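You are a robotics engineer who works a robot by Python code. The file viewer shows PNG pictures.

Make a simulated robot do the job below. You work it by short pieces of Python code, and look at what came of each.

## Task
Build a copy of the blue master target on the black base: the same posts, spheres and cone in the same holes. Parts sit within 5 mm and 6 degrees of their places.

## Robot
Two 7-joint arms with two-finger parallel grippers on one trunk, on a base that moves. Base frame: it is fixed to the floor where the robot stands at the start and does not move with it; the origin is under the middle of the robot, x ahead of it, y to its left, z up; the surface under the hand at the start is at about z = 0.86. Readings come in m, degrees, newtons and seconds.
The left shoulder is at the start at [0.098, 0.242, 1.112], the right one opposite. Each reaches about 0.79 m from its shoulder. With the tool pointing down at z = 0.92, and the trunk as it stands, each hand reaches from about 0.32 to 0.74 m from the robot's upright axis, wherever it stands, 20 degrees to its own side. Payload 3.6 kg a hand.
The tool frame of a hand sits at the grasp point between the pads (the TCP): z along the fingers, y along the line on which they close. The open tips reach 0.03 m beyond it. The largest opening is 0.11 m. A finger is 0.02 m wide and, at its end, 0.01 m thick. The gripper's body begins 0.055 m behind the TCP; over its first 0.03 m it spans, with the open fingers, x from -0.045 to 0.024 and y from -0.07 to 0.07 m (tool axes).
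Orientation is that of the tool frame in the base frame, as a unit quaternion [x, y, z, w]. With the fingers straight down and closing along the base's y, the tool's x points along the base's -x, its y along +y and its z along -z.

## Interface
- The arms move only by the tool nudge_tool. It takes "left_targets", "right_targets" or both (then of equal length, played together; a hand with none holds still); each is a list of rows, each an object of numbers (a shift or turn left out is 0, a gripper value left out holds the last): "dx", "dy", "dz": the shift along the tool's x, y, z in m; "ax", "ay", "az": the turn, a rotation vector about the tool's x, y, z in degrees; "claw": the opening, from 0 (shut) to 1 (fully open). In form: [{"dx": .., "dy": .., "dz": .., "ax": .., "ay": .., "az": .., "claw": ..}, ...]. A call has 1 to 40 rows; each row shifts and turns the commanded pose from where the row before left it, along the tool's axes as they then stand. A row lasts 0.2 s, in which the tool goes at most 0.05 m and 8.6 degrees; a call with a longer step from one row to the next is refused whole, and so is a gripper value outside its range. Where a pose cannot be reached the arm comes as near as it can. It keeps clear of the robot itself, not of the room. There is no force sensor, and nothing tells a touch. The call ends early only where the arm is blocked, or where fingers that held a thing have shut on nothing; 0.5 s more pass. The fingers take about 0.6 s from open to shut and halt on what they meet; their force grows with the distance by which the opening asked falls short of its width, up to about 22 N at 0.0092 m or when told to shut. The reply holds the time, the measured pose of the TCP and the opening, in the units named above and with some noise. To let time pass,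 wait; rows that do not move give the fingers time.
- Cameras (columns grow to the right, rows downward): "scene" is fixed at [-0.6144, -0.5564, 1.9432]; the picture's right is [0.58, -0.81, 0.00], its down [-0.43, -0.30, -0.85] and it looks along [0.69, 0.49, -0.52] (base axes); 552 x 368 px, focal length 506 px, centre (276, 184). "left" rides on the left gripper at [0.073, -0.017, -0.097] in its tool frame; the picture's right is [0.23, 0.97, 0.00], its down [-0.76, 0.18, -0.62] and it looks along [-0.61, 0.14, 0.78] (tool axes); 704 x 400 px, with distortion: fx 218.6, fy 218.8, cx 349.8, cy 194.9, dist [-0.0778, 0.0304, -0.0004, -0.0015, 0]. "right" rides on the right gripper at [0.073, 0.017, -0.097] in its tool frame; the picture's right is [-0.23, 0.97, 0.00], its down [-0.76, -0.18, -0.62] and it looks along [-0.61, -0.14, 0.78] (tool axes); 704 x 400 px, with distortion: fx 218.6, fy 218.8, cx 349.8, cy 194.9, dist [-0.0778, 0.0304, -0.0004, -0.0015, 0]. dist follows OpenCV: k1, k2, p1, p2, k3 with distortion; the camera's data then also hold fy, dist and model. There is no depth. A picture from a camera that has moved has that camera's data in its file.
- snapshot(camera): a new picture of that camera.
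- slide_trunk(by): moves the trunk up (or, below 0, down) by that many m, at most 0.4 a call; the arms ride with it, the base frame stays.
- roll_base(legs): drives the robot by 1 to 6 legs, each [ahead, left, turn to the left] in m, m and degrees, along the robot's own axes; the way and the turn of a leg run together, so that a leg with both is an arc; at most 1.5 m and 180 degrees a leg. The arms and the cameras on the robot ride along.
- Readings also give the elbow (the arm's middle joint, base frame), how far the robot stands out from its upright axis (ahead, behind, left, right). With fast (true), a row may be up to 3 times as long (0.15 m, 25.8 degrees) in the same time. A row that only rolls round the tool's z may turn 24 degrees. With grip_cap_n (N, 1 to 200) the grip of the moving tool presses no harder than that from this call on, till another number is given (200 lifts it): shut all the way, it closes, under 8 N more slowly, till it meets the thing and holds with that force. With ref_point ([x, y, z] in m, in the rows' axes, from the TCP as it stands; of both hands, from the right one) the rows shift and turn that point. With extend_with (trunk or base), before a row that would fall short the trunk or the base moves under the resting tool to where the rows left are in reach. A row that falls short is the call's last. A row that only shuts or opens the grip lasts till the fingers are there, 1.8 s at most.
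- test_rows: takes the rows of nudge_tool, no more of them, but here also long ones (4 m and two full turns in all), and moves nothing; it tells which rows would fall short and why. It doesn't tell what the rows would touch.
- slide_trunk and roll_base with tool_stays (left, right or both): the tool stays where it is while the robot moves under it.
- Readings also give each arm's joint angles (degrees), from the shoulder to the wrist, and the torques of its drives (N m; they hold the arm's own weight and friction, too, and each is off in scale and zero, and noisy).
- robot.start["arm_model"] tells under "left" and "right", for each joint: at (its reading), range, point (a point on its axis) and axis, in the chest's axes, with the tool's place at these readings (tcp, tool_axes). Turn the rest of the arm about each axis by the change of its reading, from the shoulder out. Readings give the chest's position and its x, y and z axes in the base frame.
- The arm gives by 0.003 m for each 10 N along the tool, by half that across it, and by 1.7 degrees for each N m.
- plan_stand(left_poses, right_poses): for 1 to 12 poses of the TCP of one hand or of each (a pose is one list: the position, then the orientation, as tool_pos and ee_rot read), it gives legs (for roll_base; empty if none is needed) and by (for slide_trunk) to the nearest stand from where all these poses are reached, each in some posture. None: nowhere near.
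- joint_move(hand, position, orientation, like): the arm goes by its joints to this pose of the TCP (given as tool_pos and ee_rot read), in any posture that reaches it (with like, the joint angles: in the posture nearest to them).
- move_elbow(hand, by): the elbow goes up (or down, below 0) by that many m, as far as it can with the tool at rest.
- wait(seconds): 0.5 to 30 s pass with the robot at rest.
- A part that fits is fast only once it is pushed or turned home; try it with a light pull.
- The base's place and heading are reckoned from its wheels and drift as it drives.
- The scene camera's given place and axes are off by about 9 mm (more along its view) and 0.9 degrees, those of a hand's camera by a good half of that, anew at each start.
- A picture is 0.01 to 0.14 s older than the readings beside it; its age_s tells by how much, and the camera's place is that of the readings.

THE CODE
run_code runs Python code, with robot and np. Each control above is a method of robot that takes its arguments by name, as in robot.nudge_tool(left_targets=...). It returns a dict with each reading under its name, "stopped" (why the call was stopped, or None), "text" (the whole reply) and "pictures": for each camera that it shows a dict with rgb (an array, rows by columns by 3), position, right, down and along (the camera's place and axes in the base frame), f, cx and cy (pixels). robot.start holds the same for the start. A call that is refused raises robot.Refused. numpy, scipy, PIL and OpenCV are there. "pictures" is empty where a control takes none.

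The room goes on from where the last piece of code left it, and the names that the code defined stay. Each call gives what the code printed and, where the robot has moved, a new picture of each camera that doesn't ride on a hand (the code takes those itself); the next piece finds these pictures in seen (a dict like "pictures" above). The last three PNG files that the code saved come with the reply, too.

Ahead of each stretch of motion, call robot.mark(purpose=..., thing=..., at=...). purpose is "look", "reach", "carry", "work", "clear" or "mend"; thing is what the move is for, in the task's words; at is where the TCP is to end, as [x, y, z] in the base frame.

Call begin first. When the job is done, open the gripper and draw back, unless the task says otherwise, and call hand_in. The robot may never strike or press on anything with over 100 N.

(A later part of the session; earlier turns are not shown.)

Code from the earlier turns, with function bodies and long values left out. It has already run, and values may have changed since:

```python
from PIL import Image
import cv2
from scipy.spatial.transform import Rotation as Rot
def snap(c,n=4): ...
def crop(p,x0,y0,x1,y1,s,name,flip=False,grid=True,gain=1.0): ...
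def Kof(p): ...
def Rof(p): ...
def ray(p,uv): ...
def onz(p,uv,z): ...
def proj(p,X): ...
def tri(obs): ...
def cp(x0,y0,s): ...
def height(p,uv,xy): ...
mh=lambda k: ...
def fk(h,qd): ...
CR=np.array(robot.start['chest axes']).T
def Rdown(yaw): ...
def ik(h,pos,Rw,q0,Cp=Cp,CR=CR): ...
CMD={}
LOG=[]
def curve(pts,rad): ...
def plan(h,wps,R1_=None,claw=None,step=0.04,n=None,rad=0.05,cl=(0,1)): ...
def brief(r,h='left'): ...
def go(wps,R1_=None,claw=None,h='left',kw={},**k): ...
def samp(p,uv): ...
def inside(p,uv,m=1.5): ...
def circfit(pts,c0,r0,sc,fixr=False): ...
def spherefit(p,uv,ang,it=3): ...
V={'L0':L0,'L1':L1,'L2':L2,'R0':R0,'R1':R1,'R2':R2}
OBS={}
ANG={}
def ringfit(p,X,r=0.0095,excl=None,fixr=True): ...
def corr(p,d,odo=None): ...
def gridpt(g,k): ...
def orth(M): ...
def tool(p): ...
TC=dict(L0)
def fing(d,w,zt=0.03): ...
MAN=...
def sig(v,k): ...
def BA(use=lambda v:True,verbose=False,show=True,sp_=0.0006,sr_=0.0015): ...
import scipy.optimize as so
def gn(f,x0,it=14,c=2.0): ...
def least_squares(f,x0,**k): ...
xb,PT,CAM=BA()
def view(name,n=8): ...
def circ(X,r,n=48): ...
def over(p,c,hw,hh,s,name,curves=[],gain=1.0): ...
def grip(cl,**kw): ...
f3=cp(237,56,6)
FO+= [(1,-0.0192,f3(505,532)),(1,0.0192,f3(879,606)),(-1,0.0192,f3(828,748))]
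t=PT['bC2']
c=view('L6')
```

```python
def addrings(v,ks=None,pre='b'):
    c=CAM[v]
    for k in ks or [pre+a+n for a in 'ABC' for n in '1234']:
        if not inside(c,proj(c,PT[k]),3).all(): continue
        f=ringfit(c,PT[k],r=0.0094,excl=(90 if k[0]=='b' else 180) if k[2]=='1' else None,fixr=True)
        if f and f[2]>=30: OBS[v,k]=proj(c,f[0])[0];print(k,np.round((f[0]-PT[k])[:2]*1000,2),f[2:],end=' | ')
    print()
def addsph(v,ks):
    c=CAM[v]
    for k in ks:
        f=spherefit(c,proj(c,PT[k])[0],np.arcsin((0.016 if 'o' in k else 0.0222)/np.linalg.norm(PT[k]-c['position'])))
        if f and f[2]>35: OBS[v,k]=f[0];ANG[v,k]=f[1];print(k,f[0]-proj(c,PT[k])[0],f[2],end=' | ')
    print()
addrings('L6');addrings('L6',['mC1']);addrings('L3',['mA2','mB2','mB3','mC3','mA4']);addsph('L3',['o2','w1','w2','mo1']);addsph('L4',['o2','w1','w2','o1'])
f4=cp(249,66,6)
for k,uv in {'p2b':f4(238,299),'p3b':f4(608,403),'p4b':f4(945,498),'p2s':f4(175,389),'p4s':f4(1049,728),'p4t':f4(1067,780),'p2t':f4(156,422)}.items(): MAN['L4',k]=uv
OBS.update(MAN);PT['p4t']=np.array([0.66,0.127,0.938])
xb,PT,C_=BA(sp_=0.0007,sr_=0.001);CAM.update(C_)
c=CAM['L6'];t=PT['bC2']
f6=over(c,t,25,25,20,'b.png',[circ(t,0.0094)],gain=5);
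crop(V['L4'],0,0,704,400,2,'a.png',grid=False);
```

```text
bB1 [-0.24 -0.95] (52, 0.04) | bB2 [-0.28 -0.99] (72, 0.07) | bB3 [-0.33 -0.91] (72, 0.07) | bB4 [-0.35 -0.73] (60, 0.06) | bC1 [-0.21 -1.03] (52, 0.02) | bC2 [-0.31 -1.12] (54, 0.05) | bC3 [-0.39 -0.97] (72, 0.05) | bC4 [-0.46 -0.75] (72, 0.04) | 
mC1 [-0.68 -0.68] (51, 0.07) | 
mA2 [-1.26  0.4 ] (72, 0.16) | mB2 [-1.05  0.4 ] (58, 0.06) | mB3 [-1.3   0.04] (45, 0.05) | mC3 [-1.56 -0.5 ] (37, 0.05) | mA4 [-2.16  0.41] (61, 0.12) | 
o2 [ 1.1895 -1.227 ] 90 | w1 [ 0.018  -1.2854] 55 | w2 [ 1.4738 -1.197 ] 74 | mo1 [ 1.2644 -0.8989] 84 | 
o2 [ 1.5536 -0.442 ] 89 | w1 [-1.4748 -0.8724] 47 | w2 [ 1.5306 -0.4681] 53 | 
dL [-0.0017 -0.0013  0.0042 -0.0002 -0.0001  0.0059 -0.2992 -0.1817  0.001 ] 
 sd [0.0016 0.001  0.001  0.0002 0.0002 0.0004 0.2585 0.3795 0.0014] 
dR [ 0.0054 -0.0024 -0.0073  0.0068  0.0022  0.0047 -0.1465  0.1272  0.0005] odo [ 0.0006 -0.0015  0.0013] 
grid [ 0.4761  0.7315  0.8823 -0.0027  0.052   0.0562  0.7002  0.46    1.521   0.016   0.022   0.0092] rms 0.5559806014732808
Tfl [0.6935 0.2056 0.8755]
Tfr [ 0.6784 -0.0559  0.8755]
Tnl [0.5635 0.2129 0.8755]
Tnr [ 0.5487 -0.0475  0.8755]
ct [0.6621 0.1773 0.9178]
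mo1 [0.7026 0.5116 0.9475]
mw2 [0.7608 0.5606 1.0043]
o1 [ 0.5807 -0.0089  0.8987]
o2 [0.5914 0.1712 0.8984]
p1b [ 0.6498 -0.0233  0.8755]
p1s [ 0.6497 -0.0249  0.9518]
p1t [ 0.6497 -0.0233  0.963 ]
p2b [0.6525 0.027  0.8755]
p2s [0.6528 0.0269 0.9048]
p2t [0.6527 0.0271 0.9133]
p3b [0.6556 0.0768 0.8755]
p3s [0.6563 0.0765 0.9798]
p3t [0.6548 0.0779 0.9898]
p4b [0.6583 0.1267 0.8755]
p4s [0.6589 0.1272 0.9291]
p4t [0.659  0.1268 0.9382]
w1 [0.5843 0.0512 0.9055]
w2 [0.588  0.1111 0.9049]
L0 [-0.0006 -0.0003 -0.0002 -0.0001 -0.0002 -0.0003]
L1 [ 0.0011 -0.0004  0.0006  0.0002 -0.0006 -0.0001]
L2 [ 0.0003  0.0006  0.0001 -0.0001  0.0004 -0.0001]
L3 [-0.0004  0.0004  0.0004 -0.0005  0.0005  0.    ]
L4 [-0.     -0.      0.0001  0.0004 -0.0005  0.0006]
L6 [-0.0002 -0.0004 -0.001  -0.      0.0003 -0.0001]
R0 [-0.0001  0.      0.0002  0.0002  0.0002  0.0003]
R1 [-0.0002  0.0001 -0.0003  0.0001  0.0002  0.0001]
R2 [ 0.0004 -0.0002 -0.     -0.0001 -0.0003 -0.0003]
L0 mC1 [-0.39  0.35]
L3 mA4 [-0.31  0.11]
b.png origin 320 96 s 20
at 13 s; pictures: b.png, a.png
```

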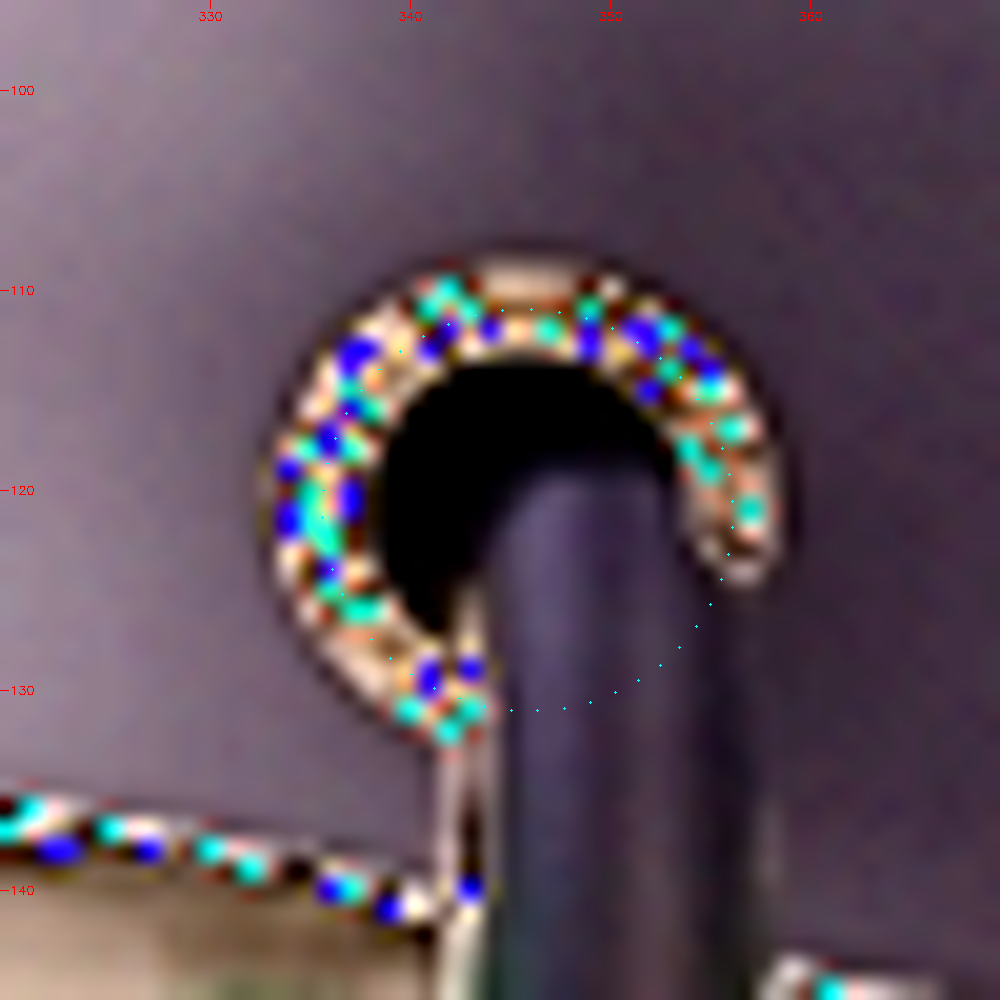

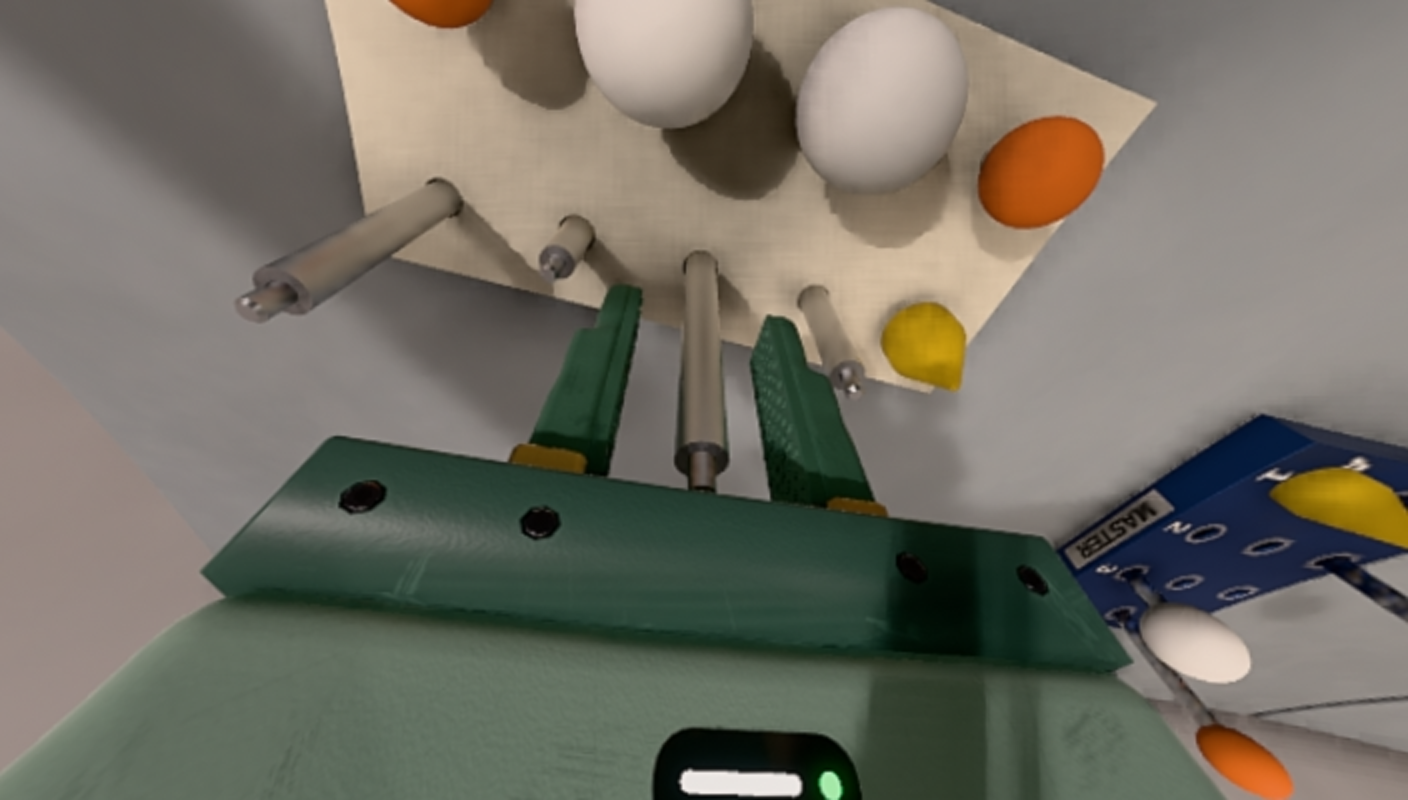

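```python
TCc=corr(TC,xb[:9])
def toolc(c):
    R_=Rof(c)@Rof(TCc).T;return c['position']-R_@TCc['position'],R_
for v in('L3','L4','L6'):
    p_,R_=toolc(CAM[v]);print(v,p_,Rot.from_matrix(R_@Rdown(0).T).as_rotvec(degrees=True))
p4_,R4_=toolc(CAM['L4']);print('tray hole in tool',R4_.T@(PT['p3b']-p4_),'shoulder',R4_.T@(PT['p3s']-p4_))
for z in (0.088,0.090,0.0925): print(onz(TCc,[349.4,125.5],z))
print(onz(TCc,[350.7,229.5],-0.0275))
p6_,R6_=toolc(CAM['L6']);print('C2 in tool',R6_.T@(PT['bC2']-p6_))
def tv(v): q=dict(TCc);q['rgb']=V[v]['rgb'];q['f32']=V[v]['f32'];return q
def gam(p,g=0.5): q=dict(p);q['rgb']=(255*(p['f32']/255)**g).astype(np.uint8);return q
cs=[circ([0.0013,0,0.091],0.006),circ([0,0,-0.0275],0.006)]
over(gam(tv('L6')),[350,180],40,72,8,'a.png',cs);over(gam(tv('L5')),[350,180],40,72,8,'b.png',cs);
```

```text
L3 [0.656  0.0773 1.0357] [-0.0474  0.1159  0.3012]
L4 [0.6572 0.0769 0.9515] [-0.0932  0.1936  0.2461]
L6 [0.5795 0.6782 0.9871] [-0.0529 -0.0407  0.1368]
tray hole in tool [0.0013 0.     0.0759] shoulder [ 0.001  -0.0005 -0.0283]
[[ 0.0027 -0.0005  0.088 ]]
[[ 0.002  -0.0004  0.09  ]]
[[ 0.001  -0.0002  0.0925]]
[[ 0.0005  0.0004 -0.0275]]
C2 in tool [-0.0004 -0.0031  0.1048]
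a.png origin 310 108 s 8
b.png origin 310 108 s 8
at 13 s; pictures: a.png, b.png
```

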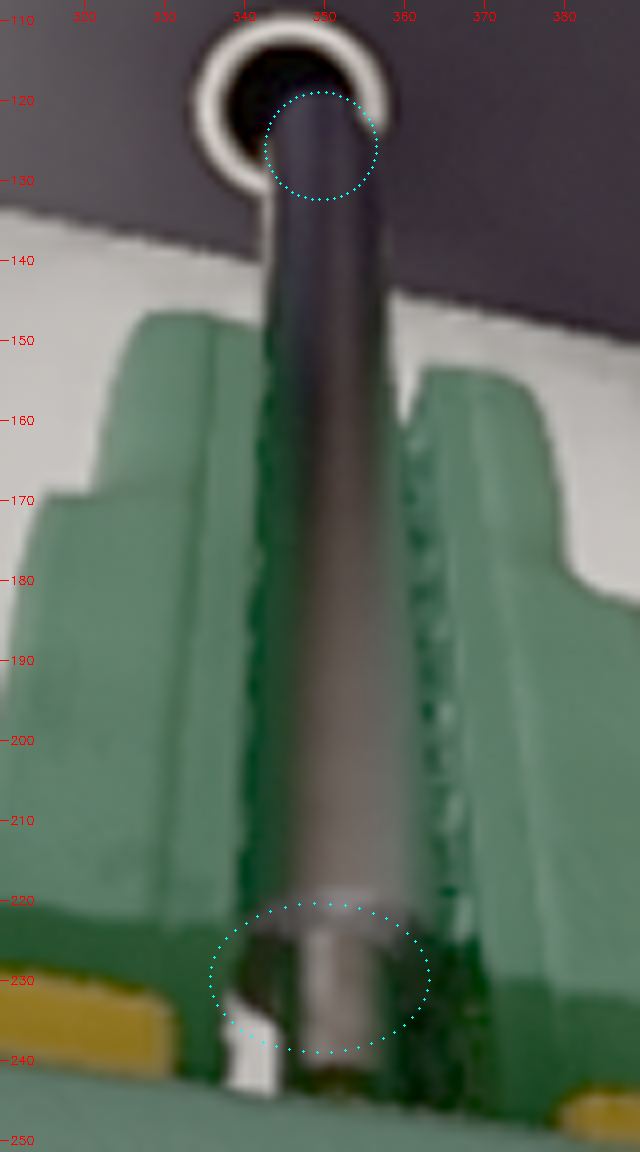

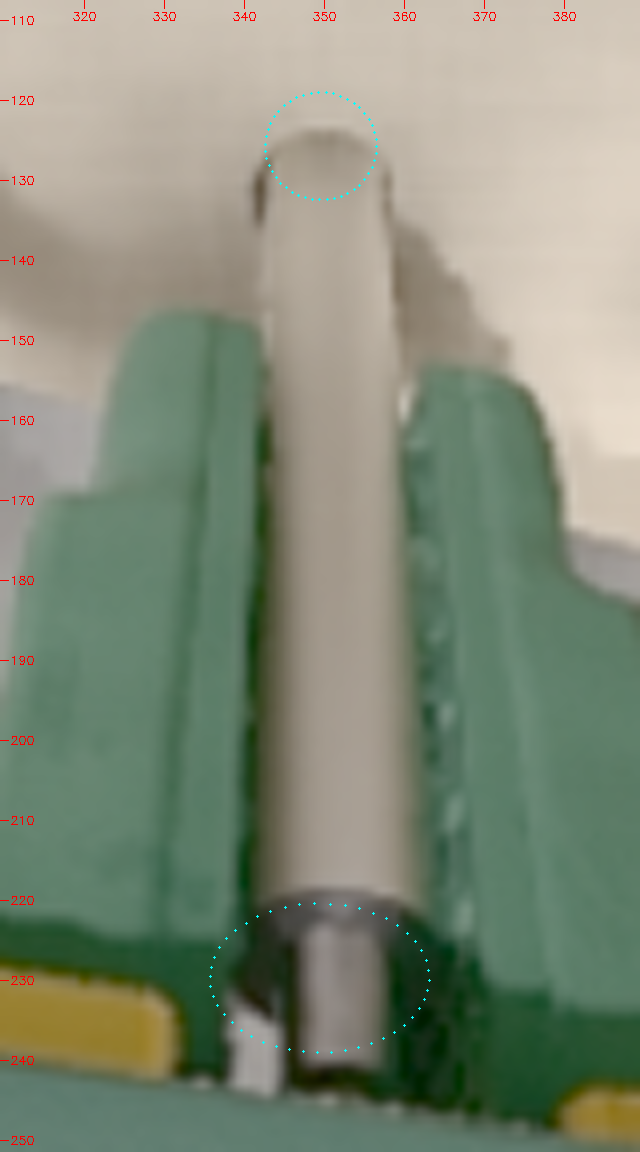

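```python
def locate(v,ks=None,quiet=False):
    addrings(v,ks)
    ks=[k for vv,k in OBS if vv==v and k[0]=='b']
    f=lambda d:np.r_[((proj(corr(corr(V[v],d),xb[:9]),[PT[k] for k in ks])-[OBS[v,k] for k in ks])/0.1).ravel(),d[:3]/0.0007,d[3:]/0.002]
    s=so.least_squares(f,np.zeros(6),x_scale=1e-3);s=so.least_squares(f,s.x,x_scale=1e-3,loss='soft_l1');CAM[v]=corr(corr(V[v],s.x),xb[:9]);p_,R_=toolc(CAM[v])
    print(v,'TCP',np.round(p_*1000,2),'cmd',np.round(CMD['left'][0]*1000,2),'rot',Rot.from_matrix(R_@Rdown(0).T).as_rotvec(degrees=True),'rms',np.sqrt(np.mean(s.fun**2)).round(2))
    return p_,R_
def rel(d,**k): return go([CMD['left'][0]+np.array(d)],**k)
r=rel([0.0016,-0.0031,-0.011],n=3)
view('L7');p_,R_=locate('L7');print('hole in tool',R_.T@(PT['bC2']-p_))
over(gam(tv('L7')),[350,128],25,25,20,'a.png',cs);
```

```text
t 14.2 stopped None pos [0.5804, 0.6747, 0.9778] cmd [0.5816 0.6732 0.976 ] rot [0.0, 1.0, -0.001, 0.0] gap 0.0117 
  q [119.4, 71.3, -103.6, 57.9, 132.3, -116.5, 25.2] tau [10.06, -4.39, 5.03, -0.1, -0.05, 0.15, 0.03] chest [0.1652, 0.049, 1.1158]
L7 tcp by cam [0.5818 0.6756 0.9776] rot [-0.1242 -0.0924  0.1813]
bB1 [0.99 0.67] (52, 0.03) | bB2 [1.02 0.53] (72, 0.06) | bB3 [1.05 0.46] (72, 0.09) | bB4 [1.09 0.45] (56, 0.07) | bC1 [1.06 0.67] (52, 0.03) | bC2 [1.04 0.51] (56, 0.04) | bC3 [1.1  0.47] (72, 0.05) | bC4 [1.15 0.43] (72, 0.06) | 
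L7 TCP [580.75 675.11 977.38] cmd [581.63 673.17 976.  ] rot [-0.1366 -0.0907  0.1551] rms 0.36
hole in tool [0.001  0.0001 0.0951]
a.png origin 325 103 s 20
at 14 s; pictures: scene, a.png
```

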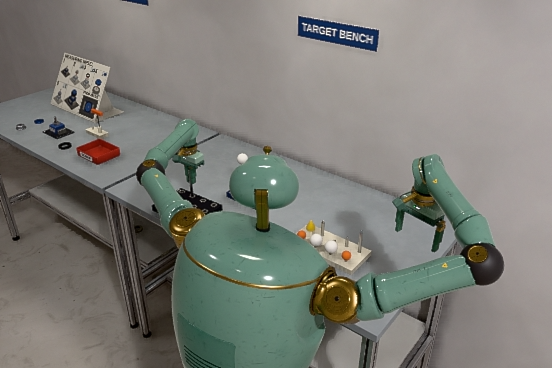

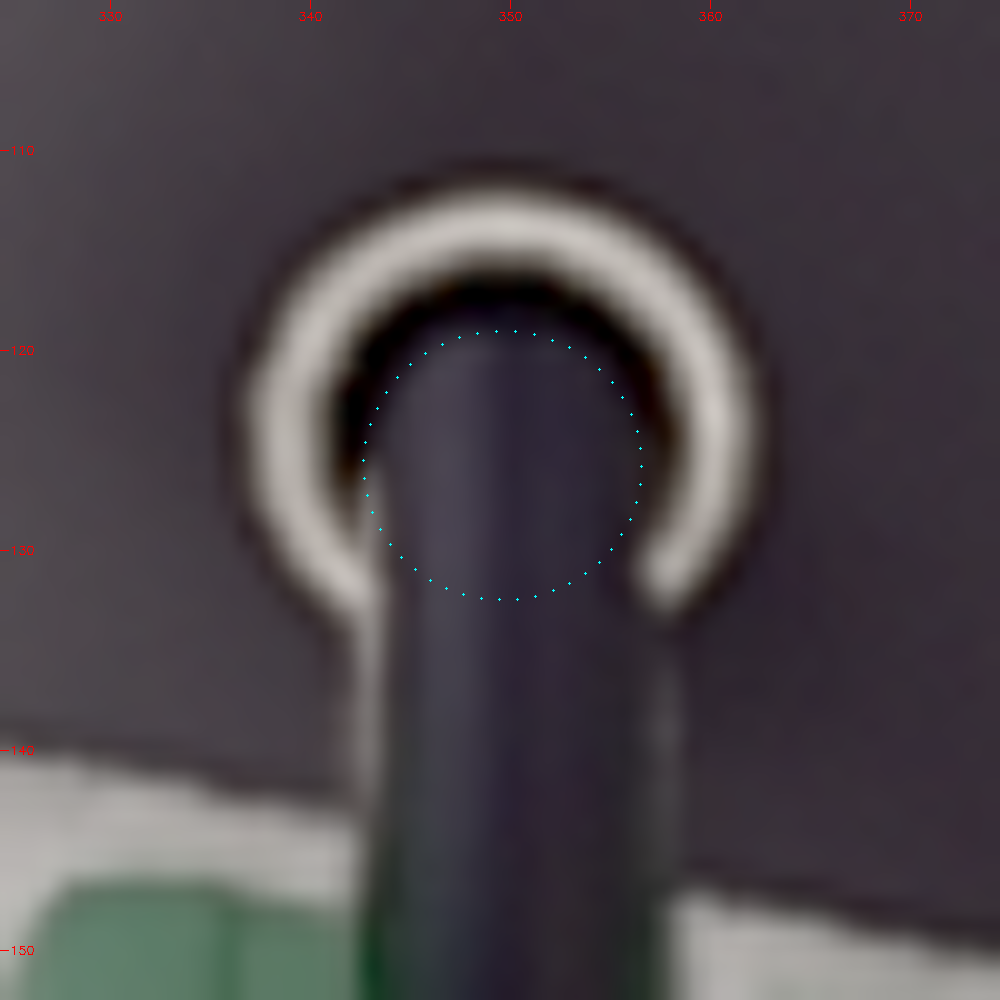

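```python
robot.mark(purpose='work',thing='press longest post home in C2',at=[0.5808,0.6751,0.954])
r=rel([0,0,-0.023],n=6)
view('L8');p_,R_=locate('L8');print('hole in tool',R_.T@(PT['bC2']-p_))
over(gam(tv('L8')),[350,180],40,72,8,'a.png',cs);
```

```text
t 15.6 stopped None pos [0.581, 0.6744, 0.9545] cmd [0.5816 0.6732 0.953 ] rot [-0.001, 1.0, 0.002, 0.002] gap 0.0117 
  q [116.3, 72.0, -103.4, 59.1, 130.3, -111.9, 23.3] tau [9.1, -3.96, 4.66, -0.73, 0.45, -0.03, -0.02] chest [0.1651, 0.0489, 1.1159]
L8 tcp by cam [0.5817 0.6749 0.9547] rot [ 0.1104 -0.139   0.0877]
bB1 [0.77 0.74] (52, 0.02) | bB2 [0.73 0.63] (72, 0.06) | bB3 [0.7  0.65] (72, 0.07) | bB4 [0.69 0.67] (51, 0.04) | bC1 [0.8  0.65] (52, 0.03) | bC2 [0.75 0.54] (56, 0.03) | bC3 [0.71 0.57] (72, 0.04) | bC4 [0.67 0.65] (72, 0.04) | 
L8 TCP [580.92 674.33 954.71] cmd [581.63 673.17 953.  ] rot [ 0.0818 -0.1395  0.1127] rms 0.43
hole in tool [0.0011 0.0005 0.0724]
a.png origin 310 108 s 8
at 16 s; pictures: scene, a.png
```

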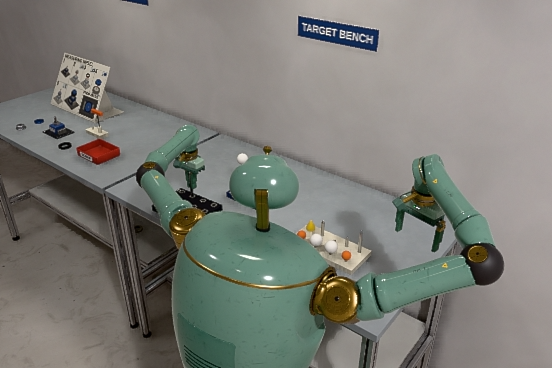

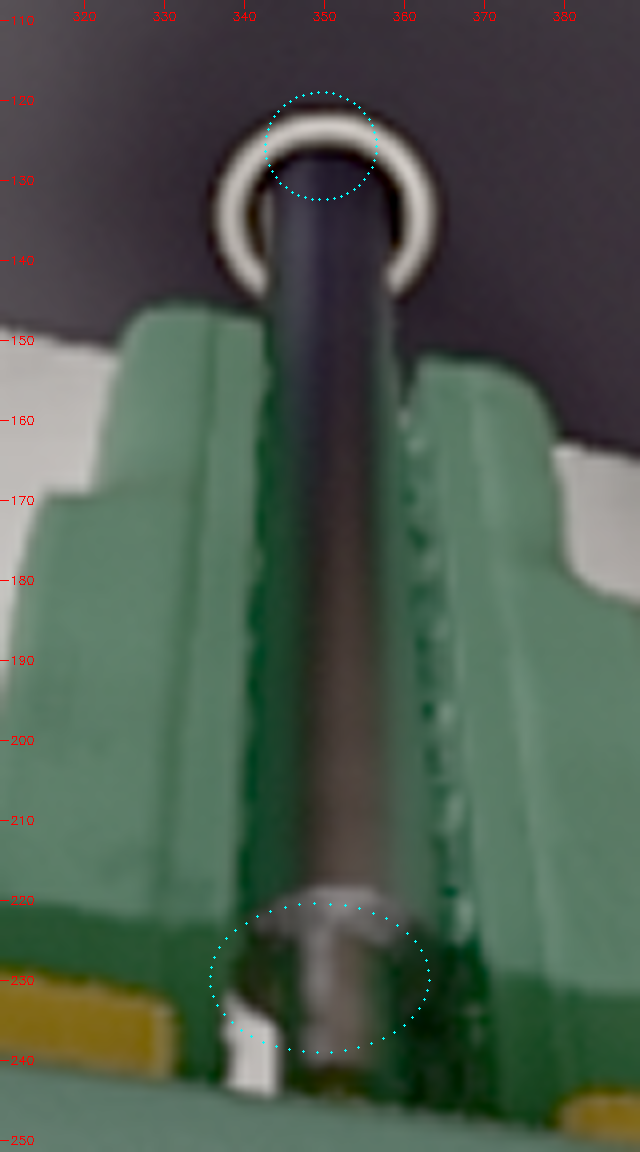

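```python
r=rel([0,0,-0.006],n=3)
view('L9');p_,R_=locate('L9');print('hole in tool',R_.T@(PT['bC2']-p_))
over(gam(tv('L9')),[350,180],40,72,8,'a.png',cs);
def jac(q):
    q=np.array(q,float);p0,R0_,_=fk('left',q);J=[]
    for i in range(7):
        d=np.zeros(7);d[i]=0.01;p1,R1_,_=fk('left',q+d);J.append(CR@(p1-p0)/np.radians(0.01))
    return np.array(J)
def force(ra,rb): # change of force that the hand exerts
    return np.linalg.lstsq(jac(rb['left_joint angles']),np.array(rb['left_joint torques'])-ra['left_joint torques'],rcond=None)[0]
print(force(LOG[-3][0],LOG[-2][0]),force(LOG[-3][0],LOG[-1][0]))
```

```text
t 16.4 stopped None pos [0.5811, 0.6743, 0.9544] cmd [0.5816 0.6732 0.947 ] rot [-0.001, 1.0, 0.002, 0.001] gap 0.0117 
  q [115.8, 71.6, -103.2, 58.4, 130.3, -111.8, 22.8] tau [4.96, -2.77, 2.46, 0.15, 0.62, 0.52, -0.06] chest [0.1654, 0.0474, 1.1173]
L9 tcp by cam [0.5817 0.6749 0.9547] rot [ 0.135  -0.1193  0.0866]
bB1 [0.79 0.78] (52, 0.03) | bB2 [0.74 0.65] (72, 0.07) | bB3 [0.7  0.65] (72, 0.08) | bB4 [0.69 0.66] (51, 0.05) | bC1 [0.84 0.66] (52, 0.03) | bC2 [0.77 0.55] (56, 0.04) | bC3 [0.72 0.56] (72, 0.04) | bC4 [0.67 0.63] (72, 0.04) | 
L9 TCP [580.98 674.27 954.65] cmd [581.63 673.17 947.  ] rot [ 0.1039 -0.1212  0.1199] rms 0.45
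hole in tool [0.0012 0.0006 0.0723]
a.png origin 310 108 s 8
[-0.446   0.4268 -1.8085] [ -1.6063  -1.122  -11.4612]
at 16 s; pictures: scene, a.png
```

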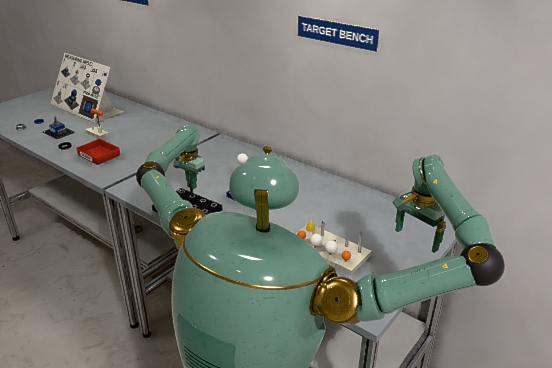

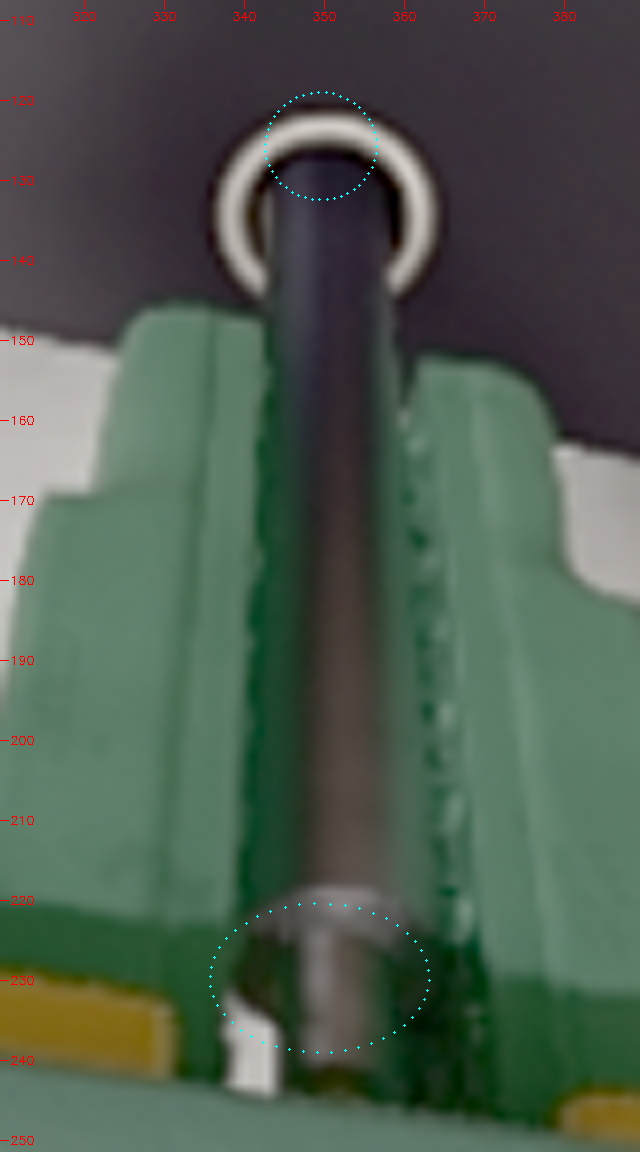

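```python
rfree=LOG[-3][0]
r=rel([0,0,-0.005],n=2)
view('L10');p_,R_=locate('L10');print(force(rfree,r))
over(gam(tv('L10')),[350,180],40,72,8,'a.png',cs);
robot.mark(purpose='work',thing='light pull on longest post in C2',at=[0.5808,0.6745,0.957])
r=go([[CMD['left'][0][0],CMD['left'][0][1],p_[2]-0.0014+0.003]],n=3)
view('L11');p_,R_=locate('L11');print(force(rfree,r))
over(gam(tv('L11')),[350,180],40,72,8,'b.png',cs);
```

```text
t 17.1 stopped None pos [0.5823, 0.6737, 0.952] cmd [0.5816 0.6732 0.942 ] rot [-0.001, 1.0, 0.004, 0.002] gap 0.0118 
  q [115.5, 71.7, -103.1, 58.8, 129.6, -111.0, 22.9] tau [2.67, -3.52, 0.85, 1.27, 1.54, 0.46, 0.03] chest [0.1652, 0.0471, 1.1173]
L10 tcp by cam [0.5821 0.6752 0.9522] rot [ 0.5925 -0.3004  0.2239]
bB1 [0.54 1.38] (52, 0.02) | bB2 [0.57 1.42] (72, 0.02) | bB3 [0.61 1.67] (72, 0.02) | bB4 [0.62 1.96] (49, 0.03) | bC1 [0.42 1.35] (52, 0.02) | bC2 [0.4  1.42] (56, 0.03) | bC3 [0.42 1.65] (72, 0.03) | bC4 [0.4  2.01] (72, 0.03) | 
L10 TCP [581.44 673.71 952.78] cmd [581.63 673.17 942.  ] rot [ 0.542  -0.3024  0.1983] rms 0.58
[ -3.2098  -5.8326 -16.8713]
a.png origin 310 108 s 8
t 18.1 stopped None pos [0.5816, 0.6744, 0.9534] cmd [0.5816 0.6732 0.9544] rot [-0.001, 1.0, -0.001, 0.002] gap 0.0111 
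  q [115.8, 72.0, -102.8, 59.1, 130.2, -111.9, 23.3] tau [11.02, -4.34, 5.09, 0.0, 0.24, -0.22, 0.0] chest [0.1674, 0.0491, 1.1151]
L11 tcp by cam [0.5816 0.6737 0.9541] rot [-0.0793 -0.2181  0.088 ]
bB1 [ 0.27 -0.52] (52, 0.03) | bB2 [ 0.2  -0.69] (72, 0.08) | bB3 [ 0.13 -0.75] (72, 0.09) | bB4 [ 0.12 -0.85] (50, 0.04) | bC1 [ 0.33 -0.69] (52, 0.03) | bC2 [ 0.25 -0.8 ] (56, 0.03) | bC3 [ 0.22 -0.83] (72, 0.05) | bC4 [ 0.17 -0.9 ] (72, 0.06) | 
L11 TCP [581.41 674.48 953.84] cmd [581.63 673.17 954.38] rot [-0.095  -0.2235  0.1355] rms 0.45
[-2.8291 -1.7743  3.0135]
b.png origin 310 108 s 8
at 18 s; pictures: scene, a.png, b.png
```

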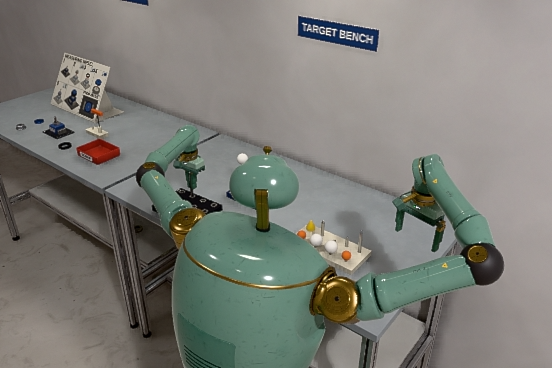

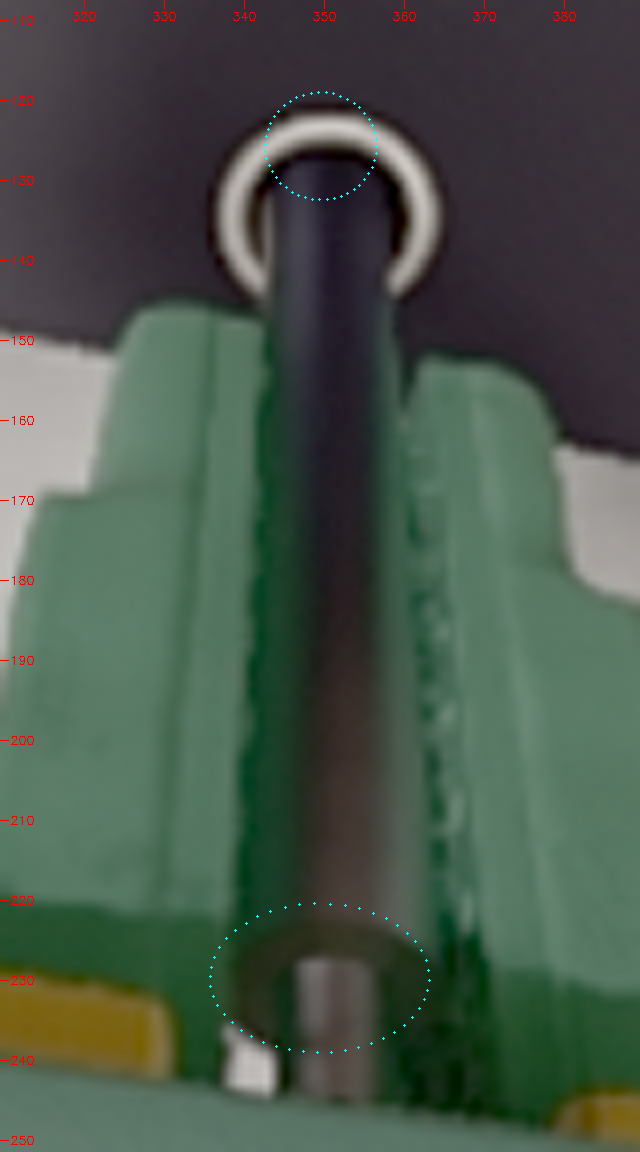

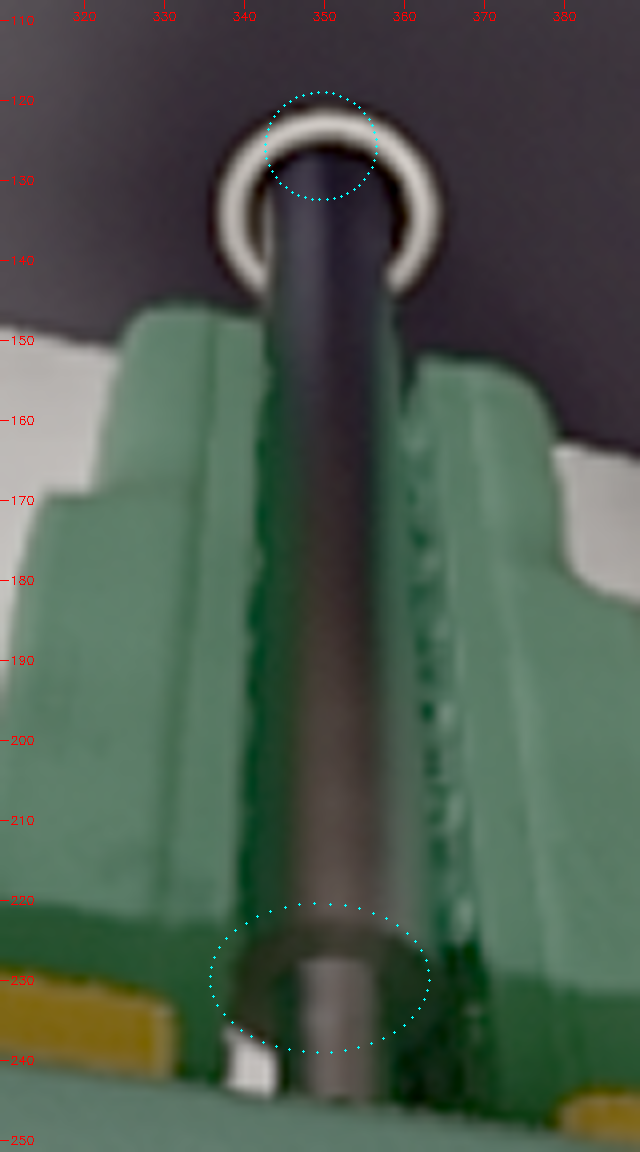

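```python
r=rel([0,0,0.003],n=2)
view('L12');p_,R_=locate('L12');print(force(rfree,r))
over(gam(tv('L12')),[350,180],40,72,8,'b.png',cs);
```

```text
t 18.8 stopped None pos [0.5814, 0.6753, 0.9581] cmd [0.5816 0.6732 0.9574] rot [-0.002, 1.0, -0.001, 0.002] gap 0.0111 
  q [116.3, 71.9, -102.7, 58.9, 130.5, -112.8, 23.7] tau [10.83, -3.89, 5.24, 0.0, 0.02, -0.13, -0.02] chest [0.1674, 0.0492, 1.1152]
L12 tcp by cam [0.5822 0.6749 0.9577] rot [ 0.0358 -0.2035  0.2126]
bB1 [0.8  0.65] (52, 0.03) | bB2 [0.8  0.56] (72, 0.05) | bB3 [0.79 0.65] (72, 0.04) | bB4 [0.8  0.81] (50, 0.04) | bC1 [0.8  0.57] (52, 0.03) | bC2 [0.75 0.52] (56, 0.03) | bC3 [0.73 0.62] (72, 0.03) | bC4 [0.71 0.81] (72, 0.03) | 
L12 TCP [581.4  674.39 957.9 ] cmd [581.63 673.17 957.38] rot [-0.0041 -0.2029  0.213 ] rms 0.52
[-3.1146 -1.2384  2.9336]
b.png origin 310 108 s 8
at 19 s; pictures: scene, b.png
```

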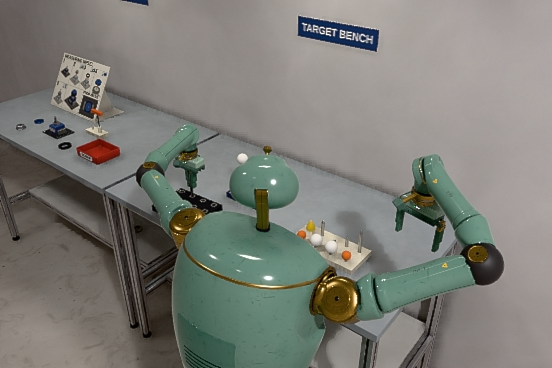

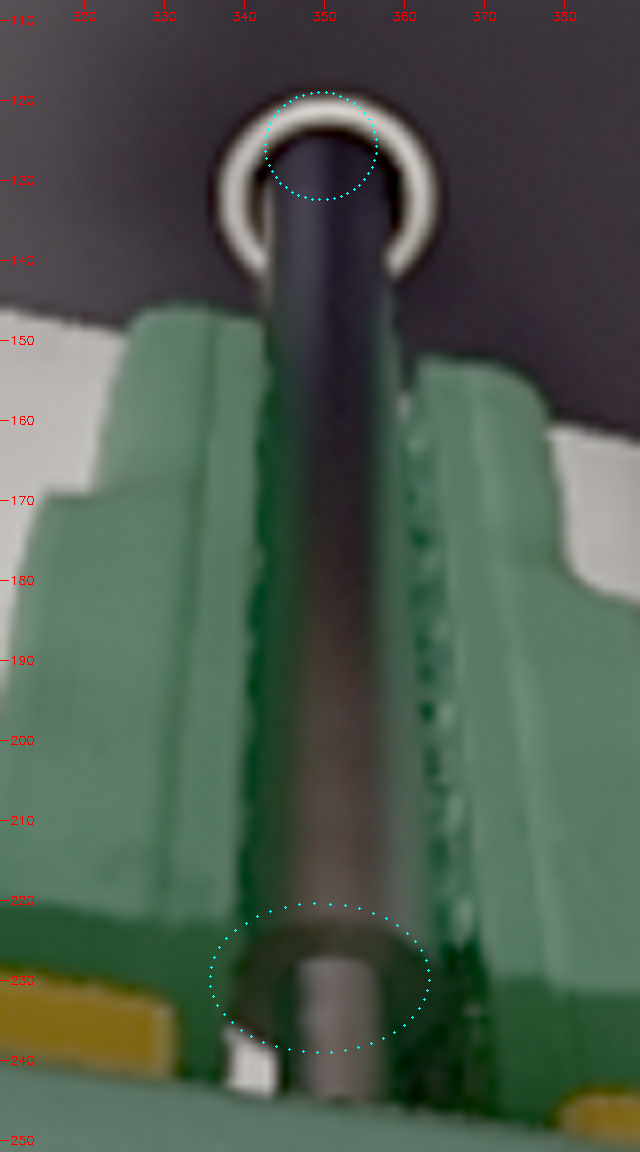

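```python
robot.mark(purpose='work',thing='lift longest post clear and press it home again in C2',at=[0.5809,0.675,0.938])
r=rel([-0.0004,0.0004,0.016],n=3)
view('L13');p_,R_=locate('L13');print('hole in tool',R_.T@(PT['bC2']-p_),force(rfree,r))
over(gam(tv('L13')),[350,128],25,25,20,'a.png',cs);
over(gam(CAM['L3']),PT['mo1'],70,60,8,'b.png',[]);
```

```text
t 19.7 stopped None pos [0.5812, 0.6729, 0.9744] cmd [0.5812 0.6736 0.9734] rot [-0.001, 1.0, -0.001, 0.001] gap 0.0111 
  q [118.0, 71.4, -102.2, 58.1, 131.8, -116.2, 25.2] tau [10.66, -4.73, 4.93, -0.76, 0.2, -0.01, -0.01] chest [0.167, 0.049, 1.1153]
L13 tcp by cam [0.5809 0.6738 0.9742] rot [-0.13   -0.0738  0.2154]
bB1 [-0.24 -0.12] (52, 0.05) | bB2 [-0.2  -0.32] (72, 0.09) | bB3 [-0.16 -0.46] (72, 0.1) | bB4 [-0.07 -0.59] (54, 0.08) | bC1 [-0.08 -0.12] (52, 0.03) | bC2 [-0.08 -0.35] (55, 0.06) | bC3 [-0.02 -0.47] (72, 0.07) | bC4 [ 0.03 -0.59] (72, 0.07) | 
L13 TCP [581.14 674.11 973.71] cmd [581.23 673.57 973.38] rot [-0.1367 -0.0731  0.1812] rms 0.38
hole in tool [0.0013 0.0011 0.0914] [1.0638 1.1091 0.7291]
a.png origin 325 103 s 20
b.png origin 564 178 s 8
at 20 s; pictures: scene, a.png, b.png
```

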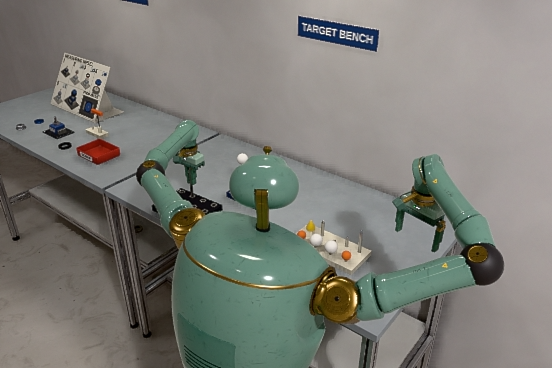

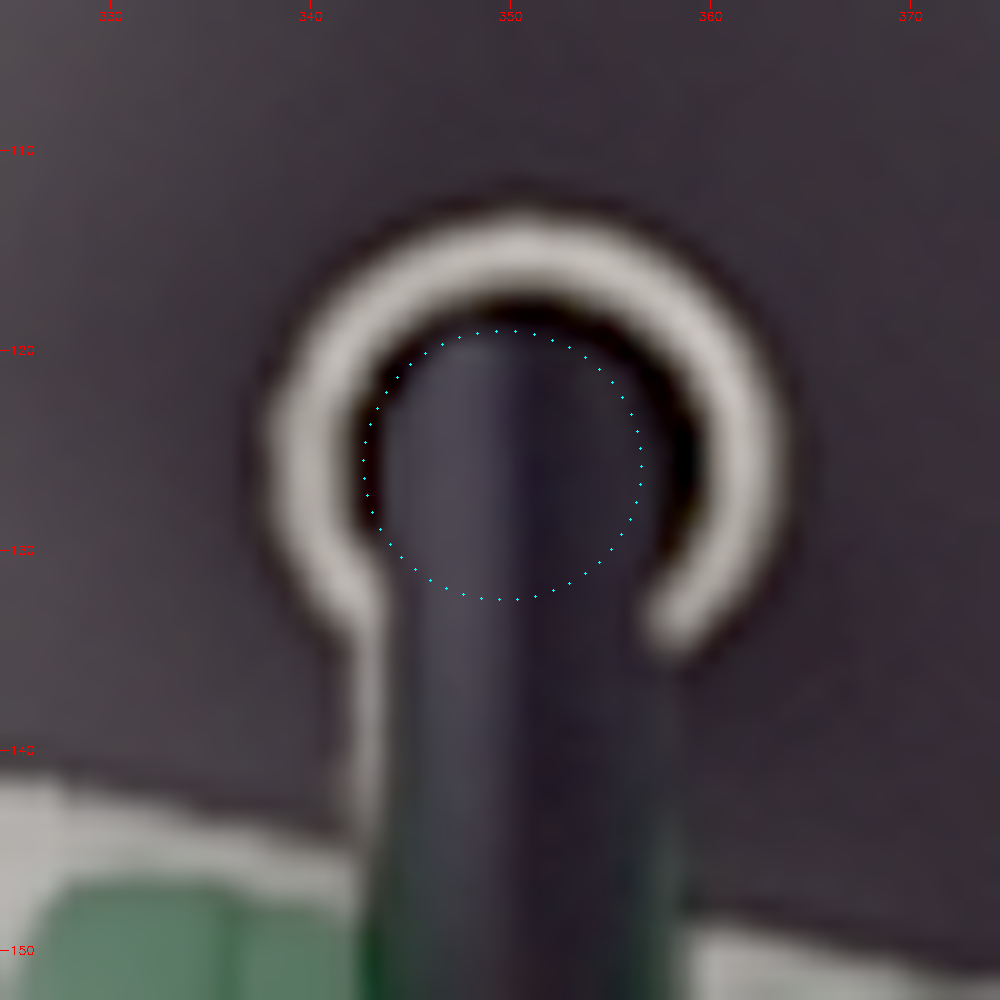

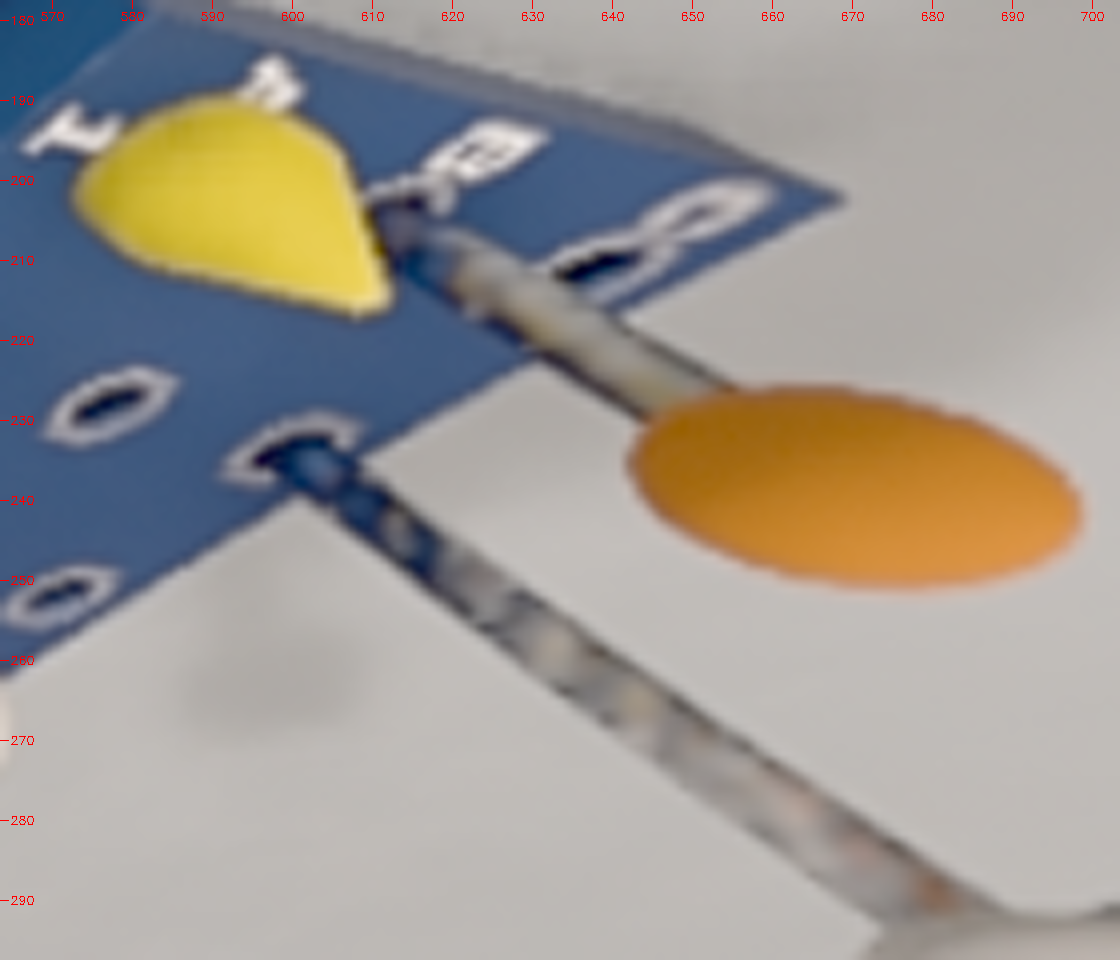

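```python
c0=CMD['left'][0].copy()
r=go([c0+[0.0004,0.0008,-0.001],[c0[0]+0.0004,c0[1]+0.0008,0.925]],n=11,rad=0.001)
view('L14');p_,R_=locate('L14');print('hole in tool',R_.T@(PT['bC2']-p_),force(rfree,r))
over(gam(tv('L14')),[350,180],40,72,8,'a.png',cs);
```

```text
t 22.0 stopped None pos [0.5809, 0.6732, 0.9393] cmd [0.5816 0.6744 0.925 ] rot [-0.001, 1.0, 0.002, 0.006] gap 0.011 
  q [112.5, 72.2, -101.4, 58.9, 128.4, -108.5, 21.4] tau [-2.11, -2.59, -1.71, 2.03, 1.52, -0.13, -0.05] chest [0.1641, 0.0478, 1.1166]
L14 tcp by cam [0.5815 0.6741 0.9414] rot [ 0.245  -0.7174  0.1326]
bB1 [0.9  0.55] (52, 0.09) | bB2 [0.86 0.18] (72, 0.02) | bB3 [ 0.81 -0.13] (72, 0.02) | bB4 [ 0.87 -0.43] (47, 0.08) | bC1 [1.18 0.43] (52, 0.05) | bC2 [1.11 0.04] (52, 0.07) | bC3 [ 1.11 -0.2 ] (72, 0.09) | bC4 [ 1.07 -0.49] (72, 0.12) | 
L14 TCP [580.75 674.07 940.61] cmd [581.63 674.37 925.  ] rot [ 0.2287 -0.7174  0.1555] rms 0.56
hole in tool [0.0015 0.0007 0.0583] [ -7.202   -8.3888 -26.2407]
a.png origin 310 108 s 8
at 22 s; pictures: scene, a.png
```

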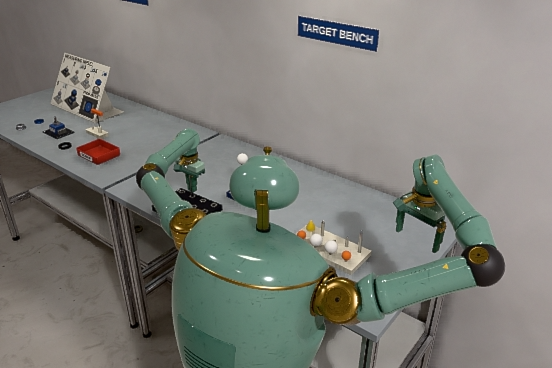

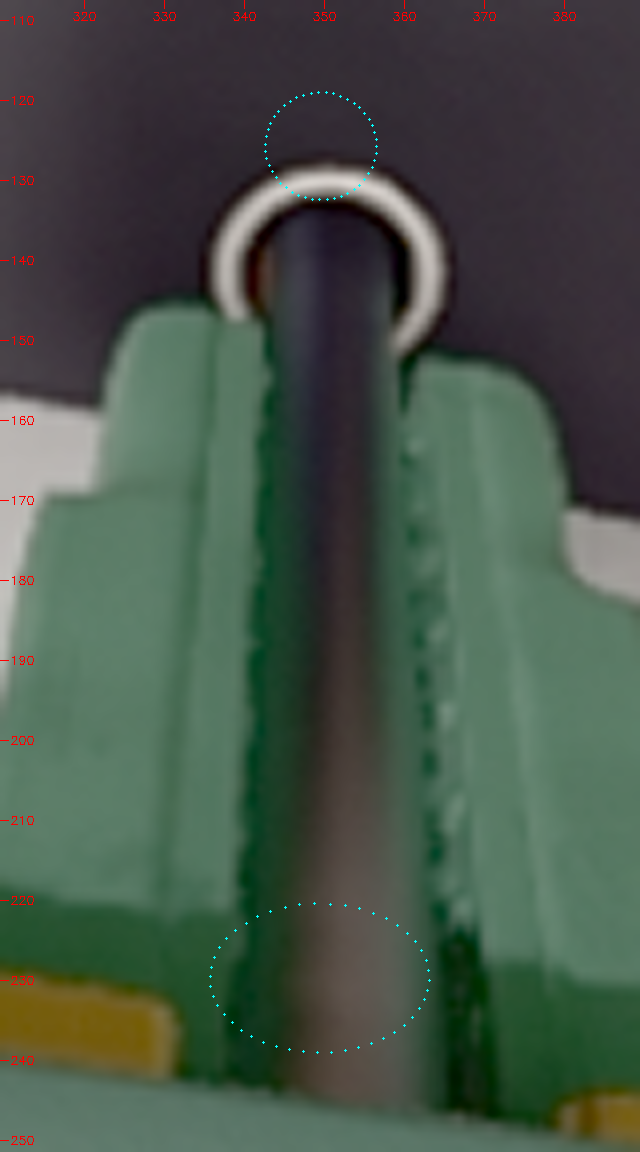

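```python
r=rel([0.0005,0.0005,-0.007],n=2)
view('L15');p_,R_=locate('L15');print(force(rfree,r));zs=p_[2]
robot.mark(purpose='work',thing='light pull on longest post in C2',at=[0.5808,0.6745,zs+0.002])
r=go([[0.5812,0.6742,zs+0.0005]],n=3)
view('L16');p_,R_=locate('L16');print(force(rfree,r))
r=rel([0,0,0.0015],n=1)
view('L17');p_,R_=locate('L17');print(force(rfree,r))
```

```text
t 22.6 stopped None pos [0.5809, 0.6732, 0.9393] cmd [0.5821 0.6749 0.918 ] rot [-0.001, 1.0, 0.002, 0.006] gap 0.011 
  q [112.1, 71.8, -101.2, 58.2, 128.5, -108.4, 20.9] tau [-7.09, -1.04, -4.24, 2.54, 1.46, 0.54, -0.03] chest [0.1638, 0.0449, 1.1168]
L15 tcp by cam [0.5815 0.6741 0.9414] rot [ 0.1875 -0.7222  0.1287]
bB1 [0.91 0.54] (52, 0.09) | bB2 [0.87 0.16] (72, 0.02) | bB3 [ 0.82 -0.13] (72, 0.02) | bB4 [ 0.86 -0.4 ] (47, 0.07) | bC1 [1.23 0.43] (52, 0.06) | bC2 [1.12 0.02] (52, 0.07) | bC3 [ 1.1  -0.21] (72, 0.09) | bC4 [ 1.05 -0.46] (72, 0.11) | 
L15 TCP [580.75 674.1  940.63] cmd [582.13 674.87 918.  ] rot [ 0.1563 -0.7211  0.1561] rms 0.6
[ -7.7996  -8.1172 -37.783 ]
t 23.6 stopped None pos [0.5817, 0.6752, 0.9412] cmd [0.5812 0.6742 0.9411] rot [-0.001, 1.0, -0.003, 0.002] gap 0.011 
  q [112.8, 72.5, -100.7, 59.2, 129.1, -110.1, 22.2] tau [10.03, -2.52, 4.8, -0.86, -0.5, -0.63, 0.03] chest [0.1669, 0.0498, 1.1143]
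L16 tcp by cam [0.582  0.6753 0.9417] rot [-0.2062 -0.397   0.179 ]
bB1 [0.95 0.39] (52, 0.03) | bB2 [0.97 0.24] (72, 0.07) | bB3 [0.98 0.3 ] (72, 0.05) | bB4 [1.01 0.44] (48, 0.02) | bC1 [1.03 0.38] (52, 0.02) | bC2 [0.96 0.21] (52, 0.03) | bC3 [0.97 0.28] (72, 0.03) | bC4 [0.93 0.45] (72, 0.03) | 
L16 TCP [580.98 675.06 941.72] cmd [581.2  674.2  941.13] rot [-0.2785 -0.3976  0.158 ] rms 0.67
[-4.0768  1.3333  1.8631]
t 23.9 stopped None pos [0.5811, 0.6747, 0.9423] cmd [0.5812 0.6742 0.9426] rot [-0.001, 1.0, -0.003, 0.002] gap 0.011 
  q [112.9, 72.4, -100.7, 59.2, 129.1, -110.3, 22.3] tau [10.4, -1.95, 4.76, -1.18, -0.64, -0.61, -0.08] chest [0.1669, 0.0499, 1.1146]
L17 tcp by cam [0.582  0.6753 0.9414] rot [-0.3565 -0.4341  0.254 ]
bB1 [ 0.79 -0.44] (52, 0.05) | bB2 [ 0.91 -0.08] (72, 0.07) | bB3 [1.02 0.44] (72, 0.06) | bB4 [1.07 0.87] (48, 0.03) | bC1 [ 0.33 -0.38] (52, 0.04) | bC2 [ 0.52 -0.02] (52, 0.05) | bC3 [0.6  0.47] (72, 0.08) | bC4 [0.74 0.95] (72, 0.04) | 
L17 TCP [580.97 675.15 942.59] cmd [581.2  674.2  942.63] rot [-0.3481 -0.4287  0.163 ] rms 0.7
[-4.5834  2.3947  2.7809]
at 24 s; pictures: scene
```

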